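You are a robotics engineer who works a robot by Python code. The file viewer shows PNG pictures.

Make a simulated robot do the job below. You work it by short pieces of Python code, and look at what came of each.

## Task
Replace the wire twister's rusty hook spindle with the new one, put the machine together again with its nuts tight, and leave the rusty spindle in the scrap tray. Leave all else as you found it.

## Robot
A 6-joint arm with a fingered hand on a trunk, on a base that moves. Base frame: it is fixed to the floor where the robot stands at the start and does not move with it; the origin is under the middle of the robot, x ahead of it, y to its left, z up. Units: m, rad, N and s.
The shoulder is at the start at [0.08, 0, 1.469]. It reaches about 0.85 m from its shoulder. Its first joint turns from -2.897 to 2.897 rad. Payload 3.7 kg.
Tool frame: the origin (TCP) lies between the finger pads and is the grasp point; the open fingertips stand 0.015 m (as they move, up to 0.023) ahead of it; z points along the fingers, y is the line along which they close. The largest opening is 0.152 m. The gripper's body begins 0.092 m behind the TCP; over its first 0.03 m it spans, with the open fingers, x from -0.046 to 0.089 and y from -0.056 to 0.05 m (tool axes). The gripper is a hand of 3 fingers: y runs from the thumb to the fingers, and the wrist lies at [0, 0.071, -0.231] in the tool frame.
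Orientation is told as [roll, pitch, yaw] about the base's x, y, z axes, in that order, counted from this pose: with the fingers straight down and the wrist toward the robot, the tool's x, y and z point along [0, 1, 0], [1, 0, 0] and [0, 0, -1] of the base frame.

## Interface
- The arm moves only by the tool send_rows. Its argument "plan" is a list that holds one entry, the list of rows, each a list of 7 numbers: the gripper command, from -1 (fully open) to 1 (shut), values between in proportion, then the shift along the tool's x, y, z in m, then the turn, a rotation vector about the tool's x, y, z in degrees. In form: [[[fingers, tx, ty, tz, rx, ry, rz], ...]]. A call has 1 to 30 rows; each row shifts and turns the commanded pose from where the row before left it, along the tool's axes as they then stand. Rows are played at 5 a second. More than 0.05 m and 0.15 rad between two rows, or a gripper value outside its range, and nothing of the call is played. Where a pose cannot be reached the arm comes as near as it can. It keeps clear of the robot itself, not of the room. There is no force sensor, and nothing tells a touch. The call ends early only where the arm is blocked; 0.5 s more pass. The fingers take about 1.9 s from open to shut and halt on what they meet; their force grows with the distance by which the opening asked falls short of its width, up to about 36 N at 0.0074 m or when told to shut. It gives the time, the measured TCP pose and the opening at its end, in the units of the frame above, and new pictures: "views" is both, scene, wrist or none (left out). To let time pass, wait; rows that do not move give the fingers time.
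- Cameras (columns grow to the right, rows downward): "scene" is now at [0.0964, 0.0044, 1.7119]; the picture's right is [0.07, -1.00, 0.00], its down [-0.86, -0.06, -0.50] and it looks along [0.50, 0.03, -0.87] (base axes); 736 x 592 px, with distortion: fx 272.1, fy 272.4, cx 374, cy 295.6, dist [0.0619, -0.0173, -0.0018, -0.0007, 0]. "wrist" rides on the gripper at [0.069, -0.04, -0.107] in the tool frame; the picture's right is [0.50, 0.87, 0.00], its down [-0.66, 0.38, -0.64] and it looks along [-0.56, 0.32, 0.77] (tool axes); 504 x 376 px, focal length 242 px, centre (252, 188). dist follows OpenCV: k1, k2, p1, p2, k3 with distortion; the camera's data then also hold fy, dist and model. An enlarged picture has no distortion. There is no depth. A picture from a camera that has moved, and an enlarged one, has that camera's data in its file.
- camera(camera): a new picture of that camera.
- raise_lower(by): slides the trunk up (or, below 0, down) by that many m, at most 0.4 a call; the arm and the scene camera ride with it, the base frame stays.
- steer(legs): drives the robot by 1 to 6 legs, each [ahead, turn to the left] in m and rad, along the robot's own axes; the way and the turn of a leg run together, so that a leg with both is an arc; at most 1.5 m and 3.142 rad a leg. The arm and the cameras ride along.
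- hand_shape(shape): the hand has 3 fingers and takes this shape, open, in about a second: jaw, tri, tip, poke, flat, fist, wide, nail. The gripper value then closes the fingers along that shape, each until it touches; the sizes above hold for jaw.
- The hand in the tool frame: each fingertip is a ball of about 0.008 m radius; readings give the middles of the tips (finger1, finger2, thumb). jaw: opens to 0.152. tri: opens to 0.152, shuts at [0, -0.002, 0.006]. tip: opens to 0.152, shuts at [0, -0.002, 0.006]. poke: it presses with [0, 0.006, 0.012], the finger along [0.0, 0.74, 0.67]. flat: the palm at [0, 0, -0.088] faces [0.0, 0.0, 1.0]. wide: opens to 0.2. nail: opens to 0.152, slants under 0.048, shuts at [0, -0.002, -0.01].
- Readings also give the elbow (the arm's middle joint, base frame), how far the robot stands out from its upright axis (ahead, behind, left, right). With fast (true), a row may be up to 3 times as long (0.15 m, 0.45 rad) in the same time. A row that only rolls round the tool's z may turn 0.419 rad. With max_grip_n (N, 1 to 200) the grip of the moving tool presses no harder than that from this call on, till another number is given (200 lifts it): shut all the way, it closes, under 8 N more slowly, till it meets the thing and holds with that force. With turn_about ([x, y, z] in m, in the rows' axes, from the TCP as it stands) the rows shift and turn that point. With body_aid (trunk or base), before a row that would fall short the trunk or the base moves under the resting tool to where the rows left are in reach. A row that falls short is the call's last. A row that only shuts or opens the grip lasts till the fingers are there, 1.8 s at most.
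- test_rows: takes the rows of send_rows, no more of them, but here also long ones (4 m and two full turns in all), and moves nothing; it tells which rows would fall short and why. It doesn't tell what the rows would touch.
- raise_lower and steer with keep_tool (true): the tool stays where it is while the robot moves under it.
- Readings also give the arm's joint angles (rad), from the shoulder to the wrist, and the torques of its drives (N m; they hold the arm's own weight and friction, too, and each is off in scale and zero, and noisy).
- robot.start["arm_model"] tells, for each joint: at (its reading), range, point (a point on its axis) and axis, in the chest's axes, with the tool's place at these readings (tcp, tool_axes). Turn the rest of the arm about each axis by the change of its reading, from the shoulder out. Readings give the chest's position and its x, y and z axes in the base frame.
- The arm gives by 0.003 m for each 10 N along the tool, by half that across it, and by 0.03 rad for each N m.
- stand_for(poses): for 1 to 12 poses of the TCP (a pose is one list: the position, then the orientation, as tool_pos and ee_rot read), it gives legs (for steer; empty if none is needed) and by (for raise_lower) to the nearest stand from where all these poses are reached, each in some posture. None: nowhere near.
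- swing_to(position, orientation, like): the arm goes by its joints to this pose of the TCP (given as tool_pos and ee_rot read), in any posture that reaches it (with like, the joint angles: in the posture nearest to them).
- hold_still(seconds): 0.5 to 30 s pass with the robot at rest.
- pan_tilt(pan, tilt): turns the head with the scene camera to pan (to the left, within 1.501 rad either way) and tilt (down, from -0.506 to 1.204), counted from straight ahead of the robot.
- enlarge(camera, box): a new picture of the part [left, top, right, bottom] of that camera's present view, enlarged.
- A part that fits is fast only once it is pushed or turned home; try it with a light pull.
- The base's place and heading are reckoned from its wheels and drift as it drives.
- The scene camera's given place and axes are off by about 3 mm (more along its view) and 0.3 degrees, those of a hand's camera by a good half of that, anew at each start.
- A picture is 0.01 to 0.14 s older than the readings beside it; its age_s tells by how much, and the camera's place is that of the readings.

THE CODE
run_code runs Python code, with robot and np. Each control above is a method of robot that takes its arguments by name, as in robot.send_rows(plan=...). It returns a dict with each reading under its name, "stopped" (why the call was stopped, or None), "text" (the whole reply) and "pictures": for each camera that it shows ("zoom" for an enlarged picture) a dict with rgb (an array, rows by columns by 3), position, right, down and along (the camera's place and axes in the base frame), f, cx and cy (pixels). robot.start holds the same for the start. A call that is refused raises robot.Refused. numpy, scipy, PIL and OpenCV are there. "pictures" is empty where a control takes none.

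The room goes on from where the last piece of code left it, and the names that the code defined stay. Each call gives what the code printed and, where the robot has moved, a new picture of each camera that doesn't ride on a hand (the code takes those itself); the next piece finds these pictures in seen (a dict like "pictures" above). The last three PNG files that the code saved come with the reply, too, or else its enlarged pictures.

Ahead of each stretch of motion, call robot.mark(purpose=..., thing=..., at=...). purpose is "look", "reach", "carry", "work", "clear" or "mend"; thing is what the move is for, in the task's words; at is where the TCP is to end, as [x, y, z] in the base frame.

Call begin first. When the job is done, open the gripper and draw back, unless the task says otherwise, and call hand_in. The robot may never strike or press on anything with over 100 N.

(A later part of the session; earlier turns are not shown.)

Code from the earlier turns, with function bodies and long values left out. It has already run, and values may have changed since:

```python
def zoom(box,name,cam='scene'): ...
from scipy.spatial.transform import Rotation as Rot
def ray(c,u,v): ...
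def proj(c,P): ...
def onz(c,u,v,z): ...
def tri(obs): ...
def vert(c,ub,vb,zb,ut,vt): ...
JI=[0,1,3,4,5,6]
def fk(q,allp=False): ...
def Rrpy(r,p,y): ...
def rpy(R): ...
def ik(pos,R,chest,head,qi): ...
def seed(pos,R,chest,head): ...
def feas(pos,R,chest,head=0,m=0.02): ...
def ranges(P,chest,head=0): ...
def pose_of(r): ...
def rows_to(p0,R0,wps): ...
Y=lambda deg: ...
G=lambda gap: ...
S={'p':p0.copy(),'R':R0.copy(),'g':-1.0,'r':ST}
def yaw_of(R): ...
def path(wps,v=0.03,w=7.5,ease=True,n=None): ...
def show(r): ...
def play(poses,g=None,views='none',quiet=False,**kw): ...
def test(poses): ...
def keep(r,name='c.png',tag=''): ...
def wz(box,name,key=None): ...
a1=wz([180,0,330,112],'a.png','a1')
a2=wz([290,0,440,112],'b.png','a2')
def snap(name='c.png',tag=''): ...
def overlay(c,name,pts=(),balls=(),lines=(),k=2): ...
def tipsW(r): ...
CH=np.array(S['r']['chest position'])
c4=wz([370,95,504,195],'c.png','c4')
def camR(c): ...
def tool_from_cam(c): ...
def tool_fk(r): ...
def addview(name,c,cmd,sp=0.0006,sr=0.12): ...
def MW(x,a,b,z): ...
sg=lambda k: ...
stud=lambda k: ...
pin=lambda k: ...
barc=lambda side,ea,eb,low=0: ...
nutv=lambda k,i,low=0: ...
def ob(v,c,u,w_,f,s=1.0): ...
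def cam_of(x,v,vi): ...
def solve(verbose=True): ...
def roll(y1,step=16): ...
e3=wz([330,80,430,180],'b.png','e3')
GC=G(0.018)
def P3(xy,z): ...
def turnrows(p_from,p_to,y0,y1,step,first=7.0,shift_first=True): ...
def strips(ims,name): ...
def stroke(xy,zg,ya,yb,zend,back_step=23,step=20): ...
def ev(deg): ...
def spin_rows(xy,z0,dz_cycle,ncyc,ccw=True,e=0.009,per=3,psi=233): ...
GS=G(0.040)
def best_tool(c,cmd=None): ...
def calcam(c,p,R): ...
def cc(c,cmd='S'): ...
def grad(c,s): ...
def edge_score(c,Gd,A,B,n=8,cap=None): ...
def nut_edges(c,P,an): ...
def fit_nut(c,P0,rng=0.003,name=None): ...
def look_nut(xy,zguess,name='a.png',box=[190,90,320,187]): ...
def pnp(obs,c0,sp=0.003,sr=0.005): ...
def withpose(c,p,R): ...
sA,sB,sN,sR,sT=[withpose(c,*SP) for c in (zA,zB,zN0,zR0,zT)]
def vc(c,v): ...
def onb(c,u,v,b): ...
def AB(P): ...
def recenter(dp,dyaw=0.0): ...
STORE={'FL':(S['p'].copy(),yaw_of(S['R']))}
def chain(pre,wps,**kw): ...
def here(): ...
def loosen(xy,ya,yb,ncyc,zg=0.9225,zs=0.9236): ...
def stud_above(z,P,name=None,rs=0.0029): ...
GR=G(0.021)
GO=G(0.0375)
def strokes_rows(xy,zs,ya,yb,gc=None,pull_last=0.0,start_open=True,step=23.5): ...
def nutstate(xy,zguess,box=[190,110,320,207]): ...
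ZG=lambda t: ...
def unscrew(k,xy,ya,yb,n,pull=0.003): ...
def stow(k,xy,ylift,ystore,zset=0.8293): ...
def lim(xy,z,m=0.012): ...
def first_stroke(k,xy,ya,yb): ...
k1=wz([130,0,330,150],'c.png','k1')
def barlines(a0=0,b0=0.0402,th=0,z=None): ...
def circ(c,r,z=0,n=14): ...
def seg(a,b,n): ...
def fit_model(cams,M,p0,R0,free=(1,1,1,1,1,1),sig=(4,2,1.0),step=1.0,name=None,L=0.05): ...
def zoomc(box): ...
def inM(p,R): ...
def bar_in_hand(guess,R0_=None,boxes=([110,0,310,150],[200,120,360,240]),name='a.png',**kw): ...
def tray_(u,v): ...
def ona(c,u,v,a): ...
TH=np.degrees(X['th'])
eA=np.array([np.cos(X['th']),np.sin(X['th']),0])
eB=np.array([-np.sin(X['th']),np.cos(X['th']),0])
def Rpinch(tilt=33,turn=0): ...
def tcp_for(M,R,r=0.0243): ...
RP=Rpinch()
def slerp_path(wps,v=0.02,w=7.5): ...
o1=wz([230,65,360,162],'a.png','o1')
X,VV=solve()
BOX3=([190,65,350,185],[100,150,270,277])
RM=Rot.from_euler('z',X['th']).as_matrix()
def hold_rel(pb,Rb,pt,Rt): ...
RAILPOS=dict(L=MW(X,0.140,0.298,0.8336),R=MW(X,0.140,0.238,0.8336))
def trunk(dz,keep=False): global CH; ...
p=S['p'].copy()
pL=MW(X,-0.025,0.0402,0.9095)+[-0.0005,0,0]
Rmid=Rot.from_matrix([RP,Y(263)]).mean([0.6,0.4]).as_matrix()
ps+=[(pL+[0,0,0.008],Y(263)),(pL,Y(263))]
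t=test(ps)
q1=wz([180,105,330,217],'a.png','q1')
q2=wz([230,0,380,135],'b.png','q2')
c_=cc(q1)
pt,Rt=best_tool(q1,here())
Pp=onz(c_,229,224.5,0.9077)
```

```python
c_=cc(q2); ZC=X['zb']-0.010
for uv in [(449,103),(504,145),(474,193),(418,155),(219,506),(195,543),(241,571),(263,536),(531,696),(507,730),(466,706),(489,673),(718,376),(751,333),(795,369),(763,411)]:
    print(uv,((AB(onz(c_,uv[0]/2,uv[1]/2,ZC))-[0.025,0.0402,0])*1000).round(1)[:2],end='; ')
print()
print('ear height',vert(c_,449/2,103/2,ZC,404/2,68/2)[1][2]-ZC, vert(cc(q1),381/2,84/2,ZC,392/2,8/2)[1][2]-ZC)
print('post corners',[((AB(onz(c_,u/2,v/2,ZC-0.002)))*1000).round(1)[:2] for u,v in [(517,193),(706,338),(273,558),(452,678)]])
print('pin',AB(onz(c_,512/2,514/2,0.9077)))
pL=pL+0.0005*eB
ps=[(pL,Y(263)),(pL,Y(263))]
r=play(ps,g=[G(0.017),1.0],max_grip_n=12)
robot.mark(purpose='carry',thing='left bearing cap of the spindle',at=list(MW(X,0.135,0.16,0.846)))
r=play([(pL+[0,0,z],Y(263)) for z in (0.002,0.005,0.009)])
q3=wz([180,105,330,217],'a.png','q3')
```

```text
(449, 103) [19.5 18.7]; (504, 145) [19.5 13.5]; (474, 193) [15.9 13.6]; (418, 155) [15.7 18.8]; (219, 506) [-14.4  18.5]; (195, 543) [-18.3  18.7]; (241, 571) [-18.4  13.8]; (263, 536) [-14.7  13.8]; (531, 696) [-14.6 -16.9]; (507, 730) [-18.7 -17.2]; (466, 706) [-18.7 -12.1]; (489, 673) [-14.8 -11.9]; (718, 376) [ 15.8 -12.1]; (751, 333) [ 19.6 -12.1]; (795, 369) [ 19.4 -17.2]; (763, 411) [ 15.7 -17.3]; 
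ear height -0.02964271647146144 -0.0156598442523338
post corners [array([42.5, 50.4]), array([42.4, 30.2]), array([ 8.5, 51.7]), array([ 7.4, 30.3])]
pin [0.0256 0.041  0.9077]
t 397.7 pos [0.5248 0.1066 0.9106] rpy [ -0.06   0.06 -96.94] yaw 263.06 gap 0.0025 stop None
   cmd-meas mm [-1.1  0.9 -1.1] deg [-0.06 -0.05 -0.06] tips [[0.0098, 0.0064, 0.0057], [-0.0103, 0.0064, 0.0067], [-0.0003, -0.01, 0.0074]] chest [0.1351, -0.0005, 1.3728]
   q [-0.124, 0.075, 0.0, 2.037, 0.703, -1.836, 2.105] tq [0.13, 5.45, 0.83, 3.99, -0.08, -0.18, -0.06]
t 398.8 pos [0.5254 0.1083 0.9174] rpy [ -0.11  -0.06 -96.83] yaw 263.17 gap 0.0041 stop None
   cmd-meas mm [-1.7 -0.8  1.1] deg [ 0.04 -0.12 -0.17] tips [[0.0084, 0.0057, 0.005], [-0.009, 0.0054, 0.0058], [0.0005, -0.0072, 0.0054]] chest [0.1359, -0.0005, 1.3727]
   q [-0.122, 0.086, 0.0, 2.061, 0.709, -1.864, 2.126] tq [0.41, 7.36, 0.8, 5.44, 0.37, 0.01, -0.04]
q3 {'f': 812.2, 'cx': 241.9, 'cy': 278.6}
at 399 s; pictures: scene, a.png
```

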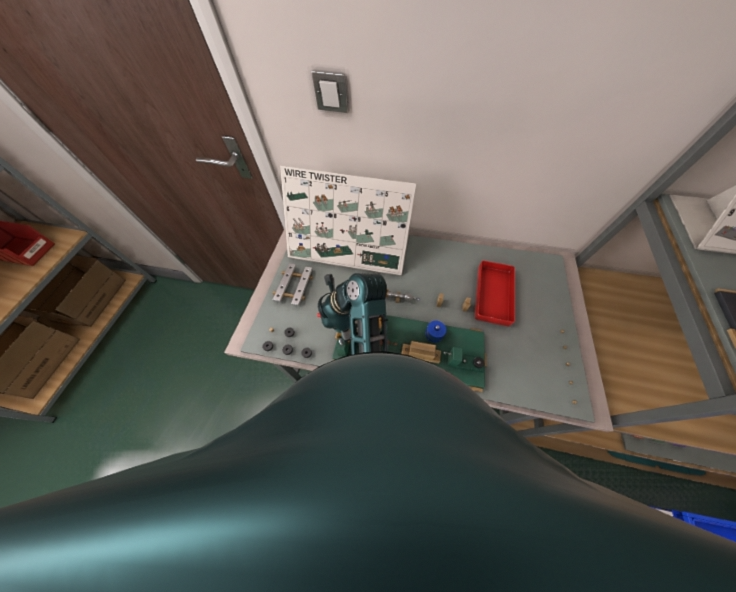

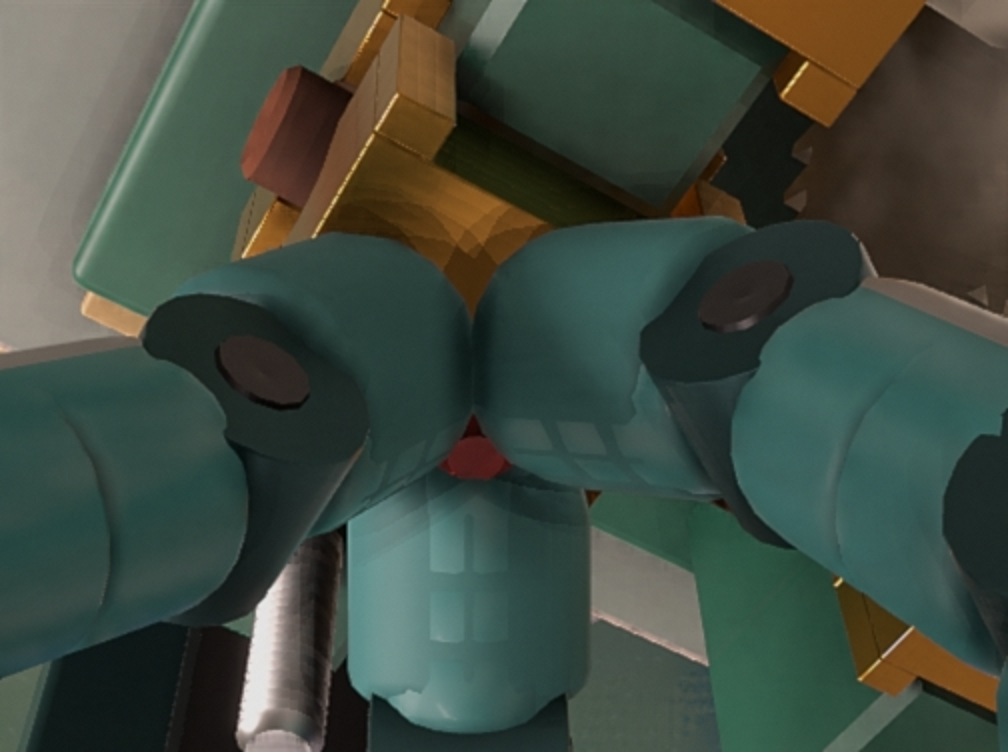

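```python
ca,cb,ce,ci,chh=0.0151,0.0179,0.019,0.0129,0.0157
def capmodel(view_dir=None):
    H=[(ce,cb),(ce,ci),(ca,ci),(ca,-ci),(ce,-ci),(ce,-cb),(-ce,-cb),(-ce,-ci),(-ca,-ci),(-ca,ci),(-ce,ci),(-ce,cb)]
    M=[]
    for i in range(12):
        A,B=np.array([*H[i],0]),np.array([*H[(i+1)%12],0]); M+=seg(A,B,max(2,int(np.linalg.norm(B-A)/0.003)))
    for sa in (1,-1):
        for sb in (1,-1): M+=seg([sa*ca,sb*ci,0],[sa*ca,sb*cb,0],2)
    if view_dir is not None:
        sa,sb=view_dir
        for (a,b) in [(sa*ce,sb*cb),(sa*ce,sb*ci),(sa*ca,sb*cb)]: M+=seg([a,b,0],[a,b,-chh],4)
        M+=seg([sa*ce,sb*cb,-chh],[sa*ce,sb*ci,-chh],2)+seg([sa*ce,sb*cb,-chh],[sa*0.009,sb*cb,-chh],3)
    M+=circ([0,0],0.0023,0.0140,10)
    return np.array(M)
CAPM=dict(L=capmodel((1,1)),R=capmodel((1,-1)))
def cap_fit(k,guess,R0_=None,box=[180,105,330,217],name='a.png',free=(1,1,1,1,1,1),z=None,**kw):
    z=z or zoomc(box); pt,Rt=best_tool(z,here()); c=calcam(z,pt,Rt)
    p,R,sc=fit_model([c],CAPM[k],guess,RM if R0_ is None else R0_,name=name,free=free,L=0.02,**kw)
    print('cap',inM(p,R),'score',round(sc,3),'tool',AB(pt),'cap-tool mm',((AB(p)-AB(pt))*1000).round(1)); return p,R,pt,Rt,z
_=cap_fit('L',MW(X,-0.025,0.041,0.9025),z=q3,name='b.png')
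CAPSPOT=dict(L=MW(X,0.135,0.160,0.8437),R=MW(X,0.135,0.100,0.8437))
s=CAPSPOT['L']
pre=[(pL+[0,0,z],Y(263)) for z in (0.016,0.025)]
ps=chain(pre,[(pL+0.004*eB+[0,0,0.038],Y(263)),(MW(X,0.03,0.115,0.953),Y(263)),(s-0.01*eA+[0,0,0.06],Y(263)),(s+[0,0,0.015],Y(263))],v=0.03)
ps+=[(s+[0,0,0.005],Y(263)),(s,Y(263))]
t=test(ps);print(len(ps),t); assert t.startswith('every')
r=play(ps)
_=cap_fit('L',s-[0,0,0.0158]); STORE['capL']=S['p'].copy()
```

```text
cap (array([-0.0246,  0.0417,  0.9029]), array([ 7.21,  1.07, -4.32])) score 0.139 tool [-0.0247  0.0408  0.9179] cap-tool mm [  0.1   0.9 -15.1]
15 every row is in reach
fingertips at the last pose, as now bent (base frame): [[0.706, 0.198, 0.838], [0.69, 0.2, 0.837], [0.7, 0.212, 0.837]]
t 402.1 pos [0.6989 0.2049 0.8435] rpy [ -0.11  -0.11 -96.94] yaw 263.06 gap 0.0041 stop None
   cmd-meas mm [-0.7  0.4  0.2] deg [ 0.1  -0.13 -0.06] tips [[0.0084, 0.0057, 0.005], [-0.0081, 0.0042, 0.0055], [0.0005, -0.0072, 0.0054]] chest [0.1358, -0.0006, 1.3727]
   q [-0.278, 0.649, 0.0, 0.871, 0.665, -1.279, 1.852] tq [-0.44, 14.26, 0.81, 5.05, 0.65, 0.13, -0.11]
cap (array([0.1365, 0.1586, 0.8278]), array([ 1.56, -4.91, -0.17])) score 0.132 tool [0.1355 0.1596 0.8436] cap-tool mm [  1.   -1.  -15.7]
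at 402 s; pictures: scene, b.png, a.png
```

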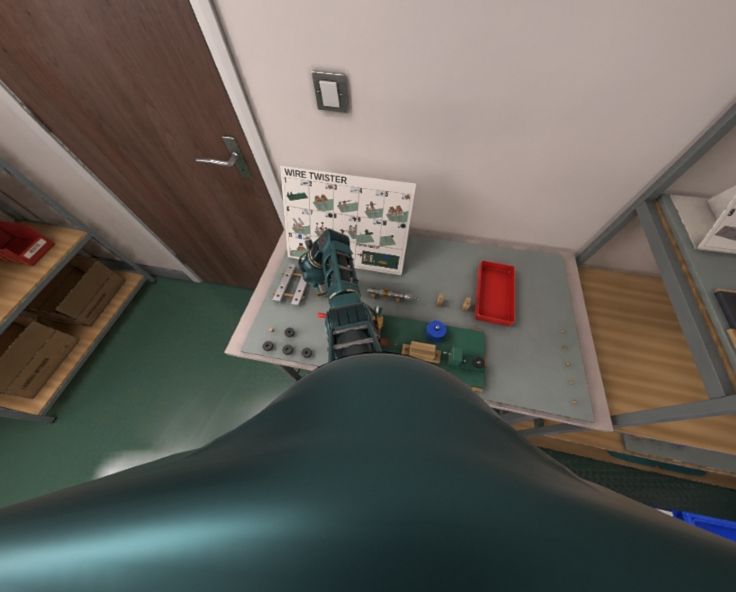

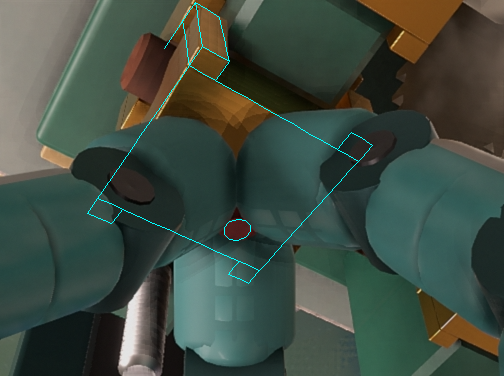

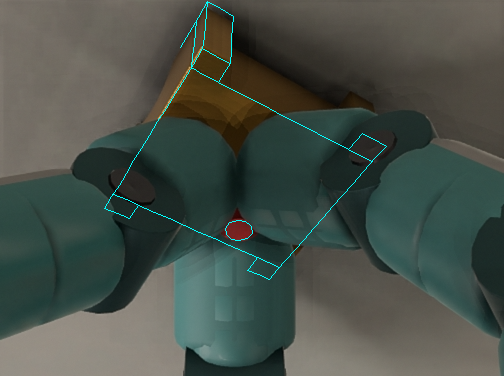

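```python
robot.mark(purpose='clear',thing='left bearing cap of the spindle',at=list(S['p']+[0,0,0.016]))
r=play([here(),(S['p']+[0,0,0.016],S['R'])],g=G(0.018),quiet=True)
pcL,RcL,pt,Rt,_=cap_fit('L',s-[0,0,0.0158],free=(1,1,1,0,0,1),box=[180,85,330,197],name='b.png')
pR=MW(X,-0.025,-0.0398,0.9095)+[-0.0005,0.0005,0]
ps=path([(S['p']+[-0.008,-0.008,0.05],Y(256)),(MW(X,0.06,0.07,0.957),Y(230)),(pR+[0.012,0.012,0.042],Y(205)),(pR+[0,0,0.02],Y(203))],v=0.035)
ps+=[(pR+[0,0,0.008],Y(203)),(pR,Y(203))]
t=test(ps);print(len(ps),t); assert t.startswith('every')
robot.mark(purpose='reach',thing='right bearing cap of the spindle',at=list(pR))
r=play(ps,g=G(0.018))
w=snap('c.png','cap R'); wR=w; cmdR=here()
_=cap_fit('R',MW(X,-0.025,-0.040,0.8935),free=(1,1,1,0,0,1)); qR=_[4]
```

```text
cap (array([0.1408, 0.1626, 0.8369]), array([0.  , 0.  , 4.72])) score 0.1 tool [0.1359 0.1596 0.86  ] cap-tool mm [  4.9   3.  -23.1]
13 every row is in reach
fingertips at the last pose, as now bent (base frame): [[0.511, 0.01, 0.904], [0.499, 0.038, 0.904], [0.529, 0.034, 0.904]]
t 406.8 pos [0.5135 0.0265 0.9109] rpy [   0.11   -0.23 -157.22] yaw 202.78 gap 0.0201 stop None
   cmd-meas mm [-0.1  1.6 -1.4] deg [ 0.19 -0.17  0.22] tips [[0.0151, 0.0096, 0.0059], [-0.0147, 0.0096, 0.0062], [0.0003, -0.017, 0.0061]] chest [0.1354, -0.0008, 1.3727]
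   q [0.002, -0.12, 0.0, 2.26, 0.25, -1.485, 2.805] tq [-0.77, 3.7, 0.81, 4.97, 0.09, 0.48, -0.1]
pic 17 cap R
cap (array([-0.0251, -0.0392,  0.894 ]), array([ 0.  ,  0.  , -0.24])) score 0.164 tool [-0.0251 -0.0404  0.9102] cap-tool mm [  0.    1.2 -16.2]
at 407 s; pictures: scene, b.png, c.png, a.png
```

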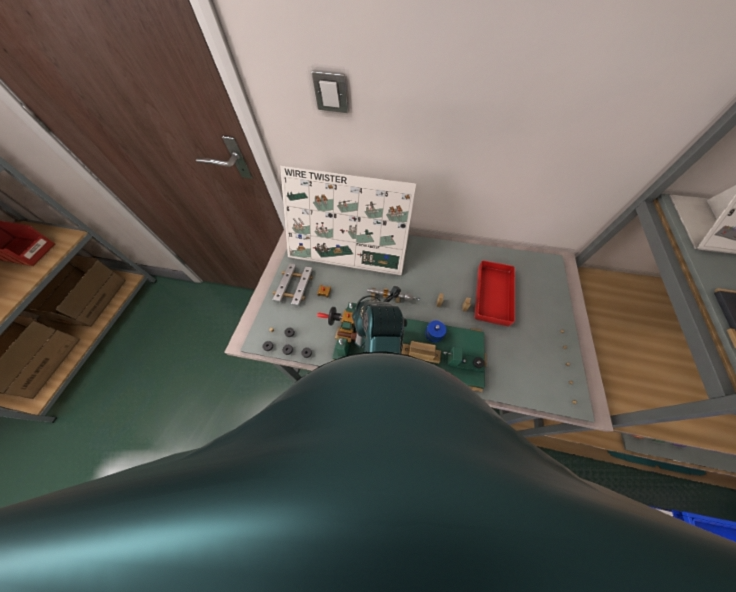

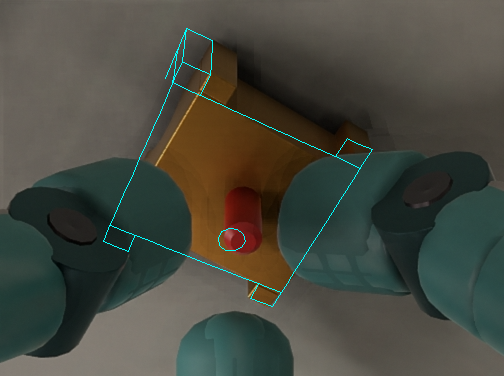

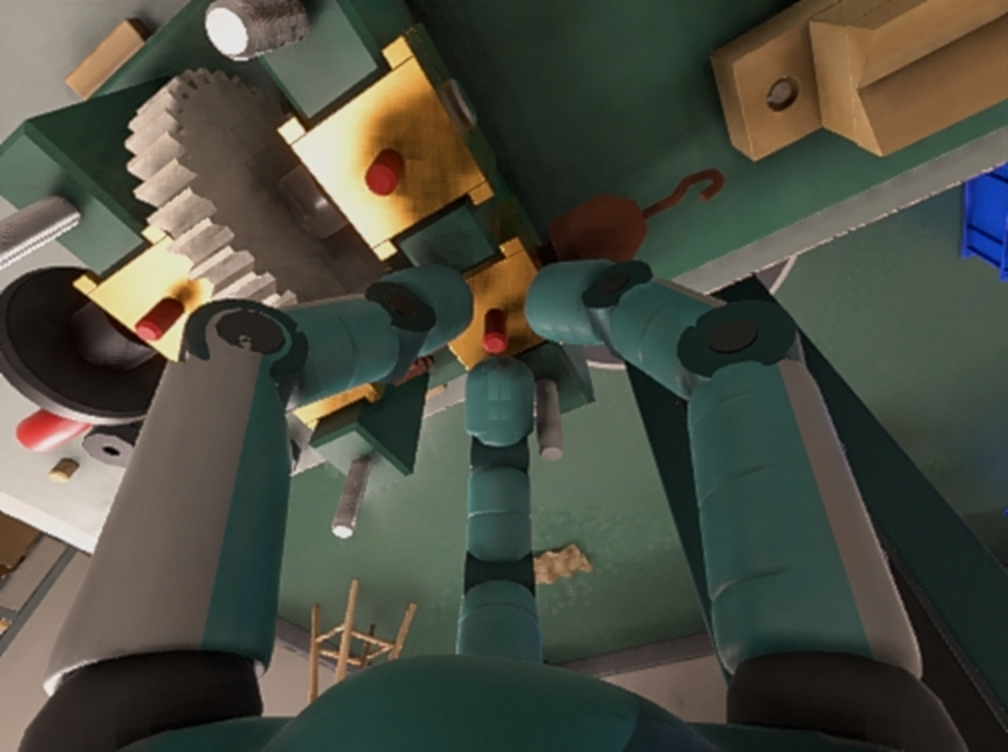

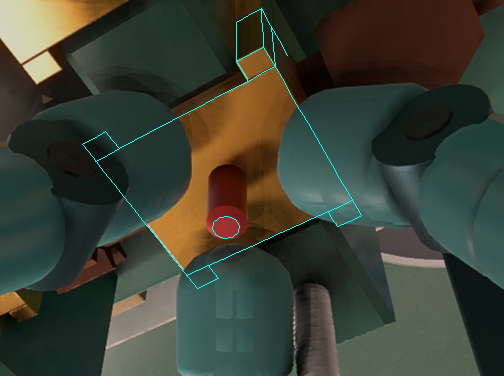

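```python
k2=wz([255,65,385,162],'b.png','k2')
pR=pR+0.0012*eB-[0,0,0.0008]
r=play([(pR,Y(203)),(pR,Y(203))],g=[G(0.018),1.0],max_grip_n=12)
robot.mark(purpose='carry',thing='right bearing cap of the spindle',at=list(CAPSPOT['R']))
r=play([(pR+[0,0,z],Y(203)) for z in (0.002,0.005,0.009)])
q4=wz([180,105,330,217],'a.png','q4')
```

```text
k2 {'f': 937.8, 'cx': -11.6, 'cy': 476.8}
t 407.9 pos [0.5147 0.0279 0.9108] rpy [   0.11   -0.17 -157.16] yaw 202.84 gap 0.0034 stop None
   cmd-meas mm [-1.1  1.4 -2.1] deg [ 0.17 -0.11  0.16] tips [[0.01, 0.0057, 0.0053], [-0.0098, 0.0053, 0.0057], [0.0005, -0.0099, 0.0068]] chest [0.1352, -0.0007, 1.3728]
   q [-0.007, -0.124, 0.0, 2.258, 0.246, -1.478, 2.81] tq [-0.23, 3.53, 0.73, 4.47, 0.03, 0.1, -0.08]
t 408.8 pos [0.5149 0.0281 0.9156] rpy [   0.11   -0.17 -157.22] yaw 202.78 gap 0.0059 stop None
   cmd-meas mm [-1.3  1.2  2.1] deg [ 0.17 -0.11  0.22] tips [[0.0082, 0.0046, 0.0049], [-0.0079, 0.0043, 0.0045], [-0.0002, -0.0092, 0.0051]] chest [0.1358, -0.0007, 1.3727]
   q [-0.01, -0.113, 0.0, 2.279, 0.243, -1.508, 2.819] tq [-0.58, 4.96, 0.8, 5.6, 0.19, 0.47, -0.02]
q4 {'f': 812.2, 'cx': 241.9, 'cy': 278.6}
at 409 s; pictures: scene, b.png, a.png
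```

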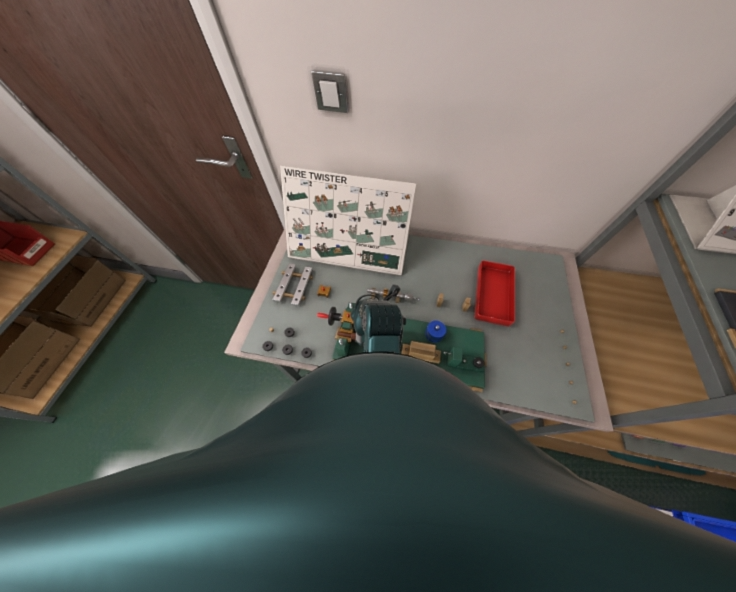

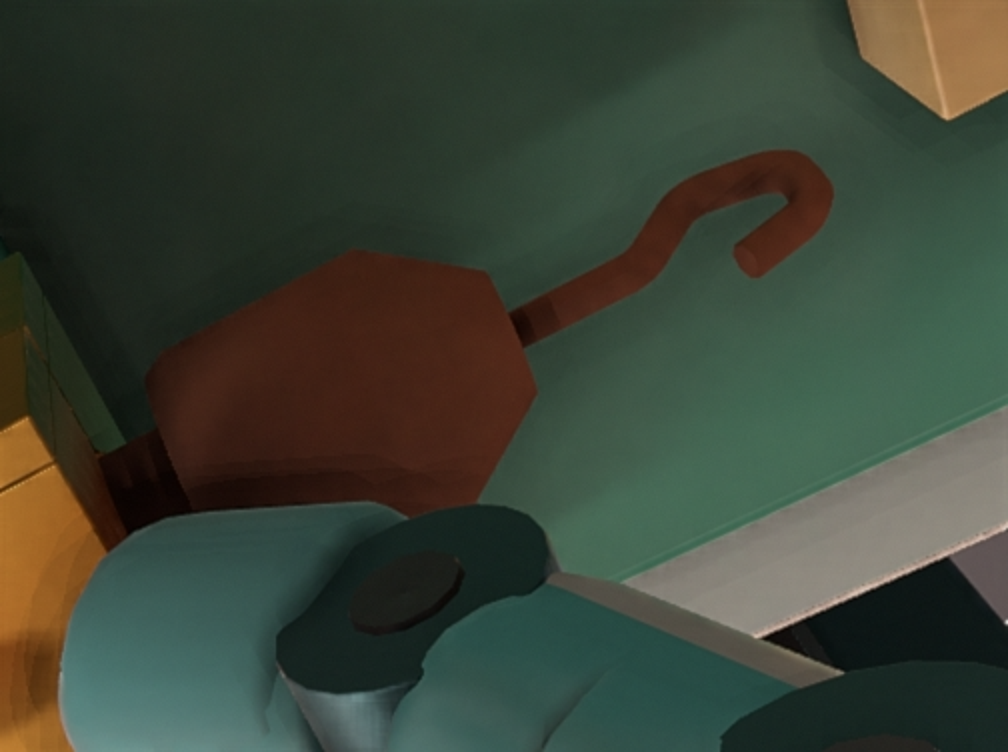

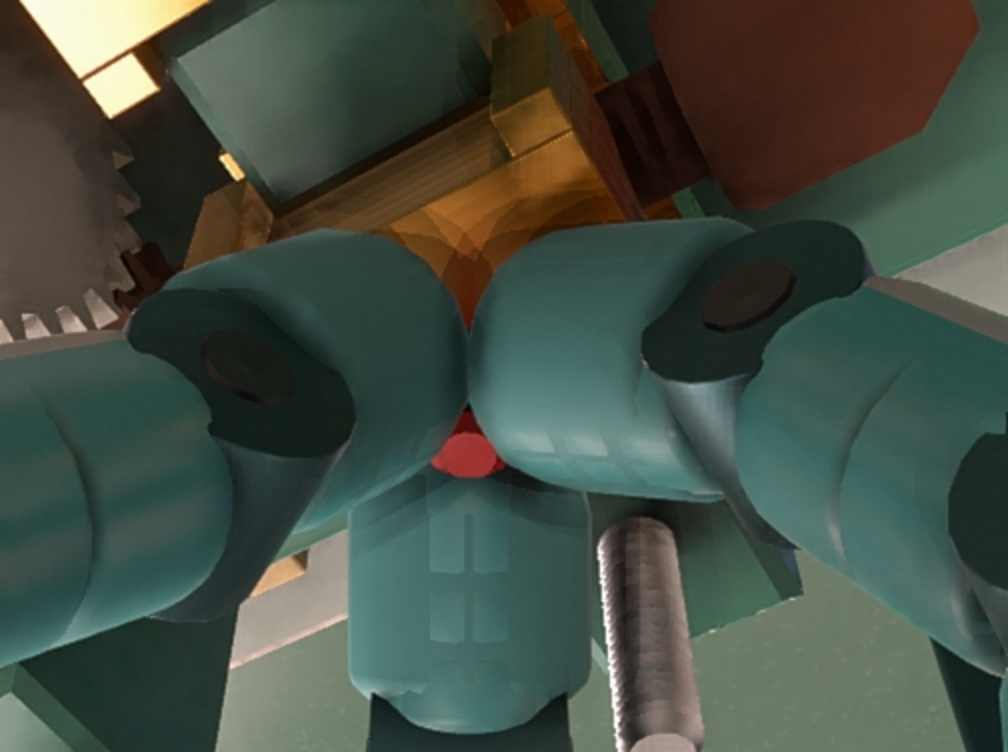

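```python
s=CAPSPOT['R']+[0,0,-0.0003]
pre=[(pR+[0,0,z],Y(203)) for z in (0.016,0.025)]
ps=chain(pre,[(pR+0.003*eA+[0,0,0.042],Y(203)),(MW(X,0.01,-0.01,0.966),Y(204)),(MW(X,0.10,0.075,0.96),Y(208)),(s-0.003*eA+[0,0,0.055],Y(209)),(s+[0,0,0.015],Y(209))],v=0.03)
ps+=[(s+[0,0,0.005],Y(209)),(s,Y(209))]
t=test(ps);print(len(ps),t); assert t.startswith('every')
r=play(ps); STORE['capR']=S['p'].copy()
robot.mark(purpose='clear',thing='right bearing cap of the spindle',at=list(S['p']+[0,0,0.016]))
r=play([here(),(S['p']+[0,0,0.016],S['R'])],g=G(0.020),quiet=True)
w=snap('c.png','cap R stored'); wS=w; cmdS=here()
zS5=zoom([338,300,402,351],'b.png')
k3=wz([330,0,504,130],'a.png','k3')
```

```text
16 every row is in reach
fingertips at the last pose, as now bent (base frame): [[0.69, 0.135, 0.838], [0.683, 0.15, 0.838], [0.699, 0.149, 0.838]]
t 412.5 pos [0.6902 0.1452 0.8426] rpy [  -0.11   -0.23 -151.32] yaw 208.68 gap 0.0059 stop None
   cmd-meas mm [0.3 0.6 0.8] deg [ 0.01 -0.26  0.32] tips [[0.0082, 0.0046, 0.0049], [-0.0079, 0.0043, 0.0045], [-0.0002, -0.0092, 0.0051]] chest [0.1356, -0.0007, 1.3727]
   q [-0.265, 0.398, 0.0, 1.312, 0.175, -1.037, 2.869] tq [-0.4, 11.4, 0.78, 6.19, 0.12, 0.48, -0.07]
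pic 18 cap R stored
k3 {'f': 699.8, 'cx': -224.9, 'cy': 543.8}
at 414 s; pictures: scene, c.png, b.png, a.png
```

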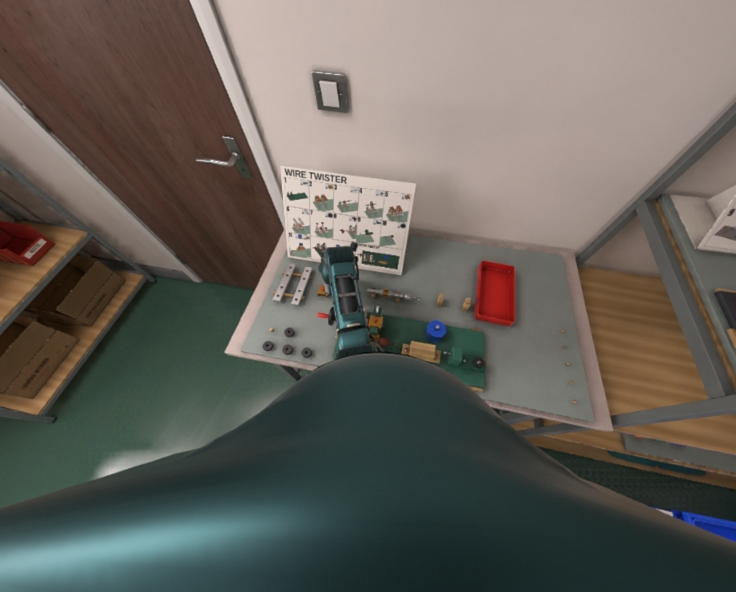

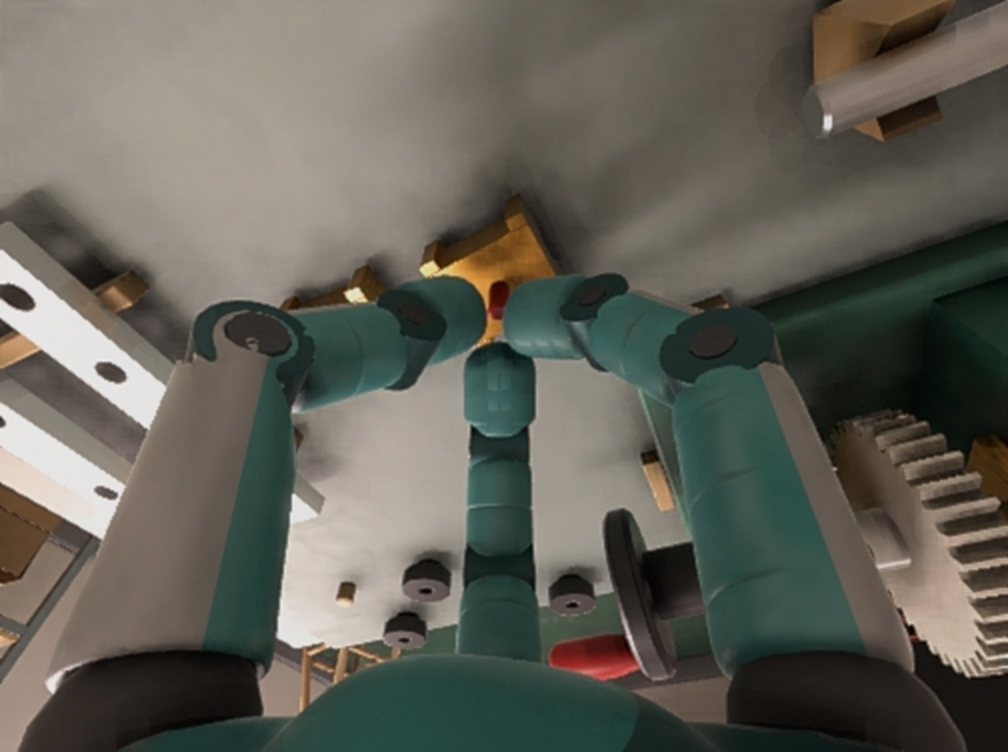

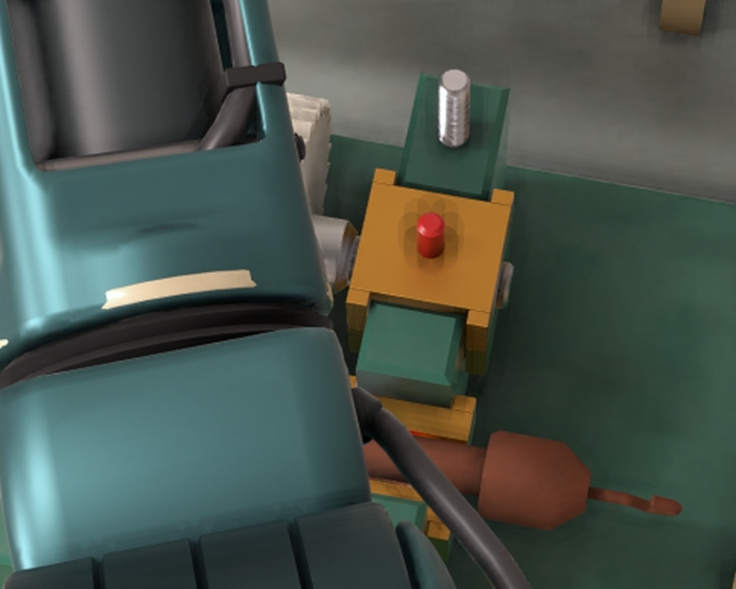

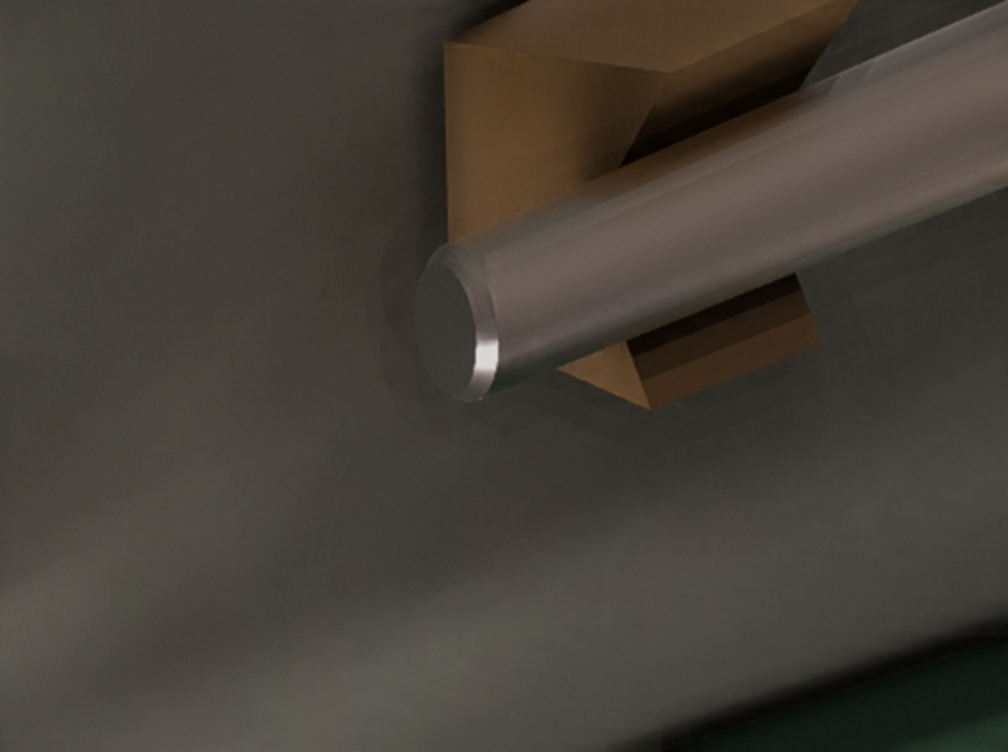

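```python
show(S['r'])
ck2=cc(k2,cmdR); ck1=vc(k1,'V8'); ca2=vc(a2,'V1'); cc4=vc(c4,'V3'); ca1=vc(a1,'V1')
Pw,e=tri([(ck2,519/2,329/2),(ck1,786/2,195/2),(ca2,745/2,193/2),(cc4,638/2,292/2)]); print('wire root',AB(Pw),e)
def axis_dist(c,u,v,a0,z0):
    o,d=ray(c,u,v); O=MW(X,a0,0,z0); n=np.cross(d,eB); n/=np.linalg.norm(n)
    A=np.stack([d,-eB,n],1); t=np.linalg.solve(A,O-o); return round(t[1]*1000,1),round(t[2]*1000,1)
for z0 in (0.876,0.878):
    print(z0,'k1',[axis_dist(ck1,u/2,v/2,-0.025,z0) for u,v in [(543,275),(655,162),(755,158),(805,243),(775,345),(660,436)]])
    print(z0,'k2',[axis_dist(ck2,u/2,v/2,-0.025,z0) for u,v in [(160,358),(355,249),(485,271),(537,392),(833,190)]])
    print(z0,'a1',[axis_dist(ca1,u/2,v/2,-0.025,z0) for u,v in [(512,42),(505,247),(848,58),(822,260),(600,297),(722,302)]])
ck3=cc(k3,cmdS)
Pe,e=tri([(sN,73,240),(vc(e3,'V5'),245,113),(vc(o1,'V6'),790/2,48/2),(ck3,447/2,325/2)]); print('new left end',AB(Pe),e)
for nm,uv in dict(hubL=(212,264),pinL=(258,272),pinR=(308,274),hubR=(354,284),chuckL=(505,311),cyl=(570,319),root=(596,324),hook=(676,331)).items(): print(nm,AB(onz(sN,*uv,Pe[2])))
TRAY=[onz(sT,*uv,0.846) for uv in [(262,68),(490,108),(472,494),(217,440)]]; print([AB(q) for q in TRAY])
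```

```text
t 414.2 pos [0.6907 0.144  0.859 ] rpy [   0.     -0.23 -151.32] yaw 208.68 gap 0.0183 stop None
   cmd-meas mm [-0.2  1.8  0.4] deg [ 0.11 -0.2   0.32] tips [[0.0105, 0.0062, 0.0044], [-0.0097, 0.0063, 0.0045], [-0.0005, -0.0146, 0.0045]] chest [0.1354, -0.0007, 1.3727]
   q [-0.265, 0.398, 0.0, 1.37, 0.168, -1.094, 2.88] tq [-0.25, 12.06, 0.74, 5.42, 0.11, 0.42, -0.05]
wire root [-0.0248 -0.0912  0.8792] [0.0014, 0.0008, 0.0012, 0.0011]
0.876 k1 [(np.float64(-65.2), np.float64(-9.4)), (np.float64(-81.8), np.float64(-10.0)), (np.float64(-90.5), np.float64(-3.6)), (np.float64(-90.2), np.float64(6.3)), (np.float64(-81.9), np.float64(12.7)), (np.float64(-65.5), np.float64(12.4))]
0.876 k2 [(np.float64(-64.7), np.float64(-9.9)), (np.float64(-81.5), np.float64(-10.1)), (np.float64(-89.4), np.float64(-4.1)), (np.float64(-89.4), np.float64(5.8)), (np.float64(-113.3), np.float64(2.3))]
0.876 a1 [(np.float64(18.0), np.float64(-9.2)), (np.float64(18.0), np.float64(9.8)), (np.float64(-19.0), np.float64(-9.2)), (np.float64(-19.1), np.float64(9.8)), (np.float64(6.6), np.float64(14.4)), (np.float64(-7.8), np.float64(14.4))]
0.878 k1 [(np.float64(-65.5), np.float64(-9.6)), (np.float64(-81.9), np.float64(-10.3)), (np.float64(-90.5), np.float64(-3.9)), (np.float64(-90.2), np.float64(5.9)), (np.float64(-82.0), np.float64(12.1)), (np.float64(-65.8), np.float64(11.9))]
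0.878 k2 [(np.float64(-64.9), np.float64(-10.6)), (np.float64(-81.5), np.float64(-10.9)), (np.float64(-89.3), np.float64(-4.9)), (np.float64(-89.3), np.float64(4.9)), (np.float64(-112.9), np.float64(1.4))]
0.878 a1 [(np.float64(18.1), np.float64(-9.3)), (np.float64(18.0), np.float64(9.6)), (np.float64(-18.6), np.float64(-9.3)), (np.float64(-18.7), np.float64(9.5)), (np.float64(6.7), np.float64(14.1)), (np.float64(-7.5), np.float64(14.1))]
new left end [0.1562 0.0115 0.8421] [0.0004, 0.0008, 0.0007, 0.0011]
hubL [ 0.1561 -0.0296  0.8421]
pinL [ 0.1559 -0.0431  0.8421]
pinR [ 0.158  -0.0573  0.8421]
hubR [ 0.1571 -0.0709  0.8421]
chuckL [ 0.1562 -0.1148  0.8421]
cyl [ 0.157  -0.1335  0.8421]
root [ 0.1568 -0.141   0.8421]
hook [ 0.1588 -0.1637  0.8421]
[array([ 0.3503, -0.3599,  0.846 ]), array([ 0.3464, -0.4672,  0.846 ]), array([ 0.1283, -0.4535,  0.846 ]), array([ 0.1346, -0.3447,  0.846 ])]
at 414 s; pictures: none, as the robot has not moved
```

```python
def Rsp(tilt=30,lean=0,turn=0):
    return Rot.from_euler('z',turn,degrees=True).as_matrix()@Rot.from_rotvec(-eB*np.radians(lean)).as_matrix()@Rot.from_rotvec(eA*np.radians(tilt)).as_matrix()@Y(270+TH)
def tcp_sp(M,R,r=0.023): return np.array(M)-R@np.array([0,r/2,0.006])
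R_=Rsp(); print('thumb dir',-R_[:,1],'tool z',R_[:,2])
P_=dict(seat=MW(X,-0.025,-0.076,0.878),up=MW(X,-0.025,-0.076,0.945),new=MW(X,0.1565,-0.126,0.842),newup=MW(X,0.12,-0.11,0.945))
for lean in (0,8,15):
  for dz in (0,0.05,0.095):
    print('lean',lean,'trunk',dz)
    for nm,M in P_.items():
        R_=Rsp(30,lean); q=seed(tcp_sp(M,R_),R_,CH+[0,0,dz],0); print('    ',nm,None if q is None else q[JI].round(2),feas(tcp_sp(M,R_),R_,CH+[0,0,dz]) is not None)
for turn in (-93,-85,-75):
  for dz in (0,0.05,0.095):
    R_=Rsp(30,8,turn); M=MW(X,0.19,-0.403,0.828); q=seed(tcp_sp(M,R_),R_,CH+[0,0,dz],0); print('tray',turn,dz,None if q is None else q[JI].round(2))
```

```text
thumb dir [0.1102 0.859  0.5   ] tool z [ 0.0636  0.4959 -0.866 ]
lean 0 trunk 0
     seat [ 0.58  0.08  1.69  1.28 -2.06  1.61] False
     up [ 0.58  0.11  1.91  1.42 -2.11  1.89] False
     new None False
     newup [ 0.51  0.55  1.23  1.28 -2.    1.65] False
lean 0 trunk 0.05
     seat [ 0.58  0.08  1.5   1.19 -2.    1.41] False
     up [ 0.58  0.08  1.75  1.31 -2.08  1.68] False
     new None False
     newup [ 0.51  0.55  1.04  1.2  -1.93  1.45] True
lean 0 trunk 0.095
     seat [ 0.58  0.11  1.28  1.12 -1.92  1.23] True
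     up [ 0.58  0.07  1.59  1.23 -2.03  1.5 ] False
     new None False
     newup [ 0.51  0.6   0.77  1.14 -1.85  1.24] True
lean 8 trunk 0
     seat [ 0.61  0.01  1.76  1.28 -2.05  1.48] False
     up [ 0.61  0.05  1.98  1.42 -2.1   1.76] False
     new [ 0.53  0.77  0.39  1.11 -1.73  0.91] True
     newup [ 0.53  0.47  1.36  1.3  -1.98  1.56] True
lean 8 trunk 0.05
     seat [ 0.61  0.02  1.57  1.2  -1.98  1.28] True
     up [ 0.61  0.02  1.82  1.32 -2.06  1.55] False
     new None False
     newup [ 0.53  0.47  1.18  1.23 -1.93  1.37] True
lean 8 trunk 0.095
     seat [ 0.61  0.04  1.36  1.13 -1.91  1.1 ] True
     up [ 0.61  0.01  1.66  1.23 -2.01  1.37] False
     new None False
     newup [ 0.53  0.49  0.96  1.17 -1.86  1.18] True
lean 15 trunk 0
     seat [ 0.65 -0.04  1.81  1.29 -2.03  1.35] False
     up [ 0.65 -0.01  2.03  1.42 -2.09  1.63] False
     new [ 0.55  0.62  0.68  1.15 -1.77  0.92] True
     newup [ 0.55  0.41  1.45  1.32 -1.97  1.47] True
lean 15 trunk 0.05
     seat [ 0.65 -0.04  1.61  1.21 -1.97  1.15] True
     up [ 0.65 -0.04  1.87  1.32 -2.05  1.42] False
     new None False
     newup [ 0.55  0.4   1.27  1.25 -1.91  1.28] True
lean 15 trunk 0.095
     seat [ 0.65 -0.01  1.4   1.14 -1.9   0.97] True
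     up [ 0.65 -0.04  1.7   1.24 -2.    1.23] False
     new None False
     newup [ 0.55  0.42  1.07  1.19 -1.85  1.1 ] True
tray -93 0 [ 0.79  0.44  0.96  1.19 -0.57  1.65]
tray -93 0.05 [ 0.79  0.59  0.48  1.75 -0.53  1.01]
tray -93 0.095 None
tray -85 0 [ 0.84  0.5   0.86  1.29 -0.73  1.49]
tray -85 0.05 None
tray -85 0.095 None
tray -75 0 [ 0.89  0.61  0.65  1.37 -0.91  1.29]
tray -75 0.05 None
tray -75 0.095 None
at 414 s; pictures: none, as the robot has not moved
```

```python
P_=dict(seat=MW(X,-0.025,-0.076,0.878),up=MW(X,-0.025,-0.076,0.925),over=MW(X,0.0,-0.076,0.948),new=MW(X,0.1565,-0.126,0.842),newup=MW(X,0.14,-0.12,0.94))
for dz in (0,0.02):
 for tilt in (22,25,28,31):
  for lean in (10,15,20):
    out=[]
    for nm,M in P_.items():
        R_=Rsp(tilt,lean); q=seed(tcp_sp(M,R_),R_,CH+[0,0,dz],0); out.append(None if q is None else (round(float(q[5]),2),round(float(q[3]),2)))
    print(dz,tilt,lean,out)
```

```text
0 22 10 [(-1.99, 1.9), (-2.05, 2.05), (-2.05, 2.03), (-1.74, 0.86), (-1.94, 1.39)]
0 22 15 [(-1.97, 1.93), (-2.03, 2.08), (-2.03, 2.08), (-1.74, 0.97), (-1.92, 1.46)]
0 22 20 [(-1.94, 1.96), (-2.01, 2.11), (-2.0, 2.11), (-1.72, 1.05), (-1.9, 1.52)]
0 25 10 [(-2.01, 1.86), (-2.07, 2.01), (-2.05, 1.99), (-1.75, 0.76), (-1.95, 1.34)]
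0 25 15 [(-1.99, 1.89), (-2.05, 2.04), (-2.04, 2.03), (-1.75, 0.88), (-1.93, 1.41)]
0 25 20 [(-1.98, 1.91), (-2.03, 2.07), (-2.02, 2.07), (-1.75, 0.96), (-1.91, 1.47)]
0 28 10 [(-2.03, 1.81), (-2.08, 1.96), (-2.06, 1.95), (-1.76, 0.63), (-1.96, 1.28)]
0 28 15 [(-2.02, 1.84), (-2.07, 2.0), (-2.05, 1.99), (-1.77, 0.77), (-1.94, 1.35)]
0 28 20 [(-2.01, 1.86), (-2.05, 2.02), (-2.03, 2.02), (-1.77, 0.86), (-1.93, 1.41)]
0 31 10 [(-2.05, 1.76), (-2.09, 1.92), (-2.07, 1.91), (-1.75, 0.42), (-1.96, 1.22)]
0 31 15 [(-2.04, 1.79), (-2.08, 1.95), (-2.06, 1.95), (-1.78, 0.63), (-1.95, 1.29)]
0 31 20 [(-2.04, 1.81), (-2.08, 1.97), (-2.05, 1.98), (-1.78, 0.74), (-1.94, 1.35)]
0.02 22 10 [(-1.96, 1.83), (-2.03, 1.99), (-2.03, 1.98), (-1.69, 0.72), (-1.91, 1.33)]
0.02 22 15 [(-1.94, 1.86), (-2.01, 2.02), (-2.0, 2.02), (-1.69, 0.84), (-1.89, 1.4)]
0.02 22 20 [(-1.91, 1.89), (-1.98, 2.05), (-1.98, 2.05), (-1.68, 0.93), (-1.87, 1.46)]
0.02 25 10 [(-1.98, 1.79), (-2.04, 1.94), (-2.03, 1.94), (-1.69, 0.58), (-1.92, 1.27)]
0.02 25 15 [(-1.96, 1.82), (-2.03, 1.98), (-2.02, 1.98), (-1.7, 0.73), (-1.91, 1.34)]
0.02 25 20 [(-1.95, 1.84), (-2.01, 2.0), (-2.0, 2.01), (-1.7, 0.83), (-1.89, 1.4)]
0.02 28 10 [(-2.0, 1.74), (-2.06, 1.9), (-2.04, 1.9), None, (-1.93, 1.21)]
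0.02 28 15 [(-1.99, 1.77), (-2.05, 1.93), (-2.03, 1.93), (-1.71, 0.58), (-1.92, 1.28)]
0.02 28 20 [(-1.98, 1.79), (-2.04, 1.96), (-2.02, 1.96), (-1.72, 0.7), (-1.9, 1.34)]
0.02 31 10 [(-2.03, 1.69), (-2.07, 1.85), (-2.05, 1.85), None, (-1.94, 1.15)]
0.02 31 15 [(-2.02, 1.71), (-2.07, 1.88), (-2.04, 1.89), None, (-1.93, 1.22)]
0.02 31 20 [(-2.02, 1.74), (-2.06, 1.91), (-2.04, 1.91), (-1.72, 0.52), (-1.92, 1.28)]
at 414 s; pictures: none, as the robot has not moved
```

```python
import inspect
print(S.keys() if hasattr(S,'keys') else S)
print(S['p'],S['g'])
print(CH)
print(STORE)
print(GS,GO,GR,GC)
c=robot.camera(camera='scene')
print(c['text'][:1500])
from PIL import Image
Image.fromarray(c['pictures']['scene']['rgb']).save('s.png')
```

```text
dict_keys(['p', 'R', 'g', 'r'])
[0.6905 0.1458 0.8594] 0.736842105263158
[0.1363 0.0009 1.3738]
{'FL': (array([0.5434, 0.2866, 0.8288]), np.float64(257.65)), 'FR': (array([0.4944, 0.3424, 0.8293]), 285), 'NL': (array([0.4867, 0.2829, 0.8297]), 285), 'NR': (array([0.4791, 0.2234, 0.8292]), 280), 'barL': array([0.7268, 0.3413, 0.8414]), 'barR': array([0.7168, 0.2789, 0.8422]), 'capL': array([0.6982, 0.2053, 0.8437]), 'capR': array([0.6905, 0.1458, 0.8434])}
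0.4736842105263158 0.506578947368421 0.7236842105263157 0.7631578947368421
taken
at 414 s; pictures: s.png
```

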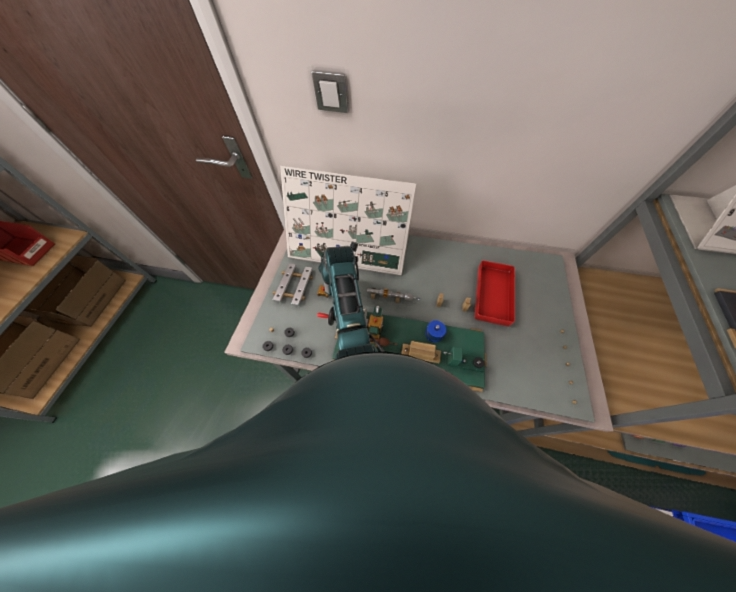

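```python
zoom([280,165,420,280],'z1.png')
zoom([350,255,520,385],'z2.png')
snap('c.png')
```

```text
pic 19
at 414 s; pictures: z1.png, z2.png, c.png
```

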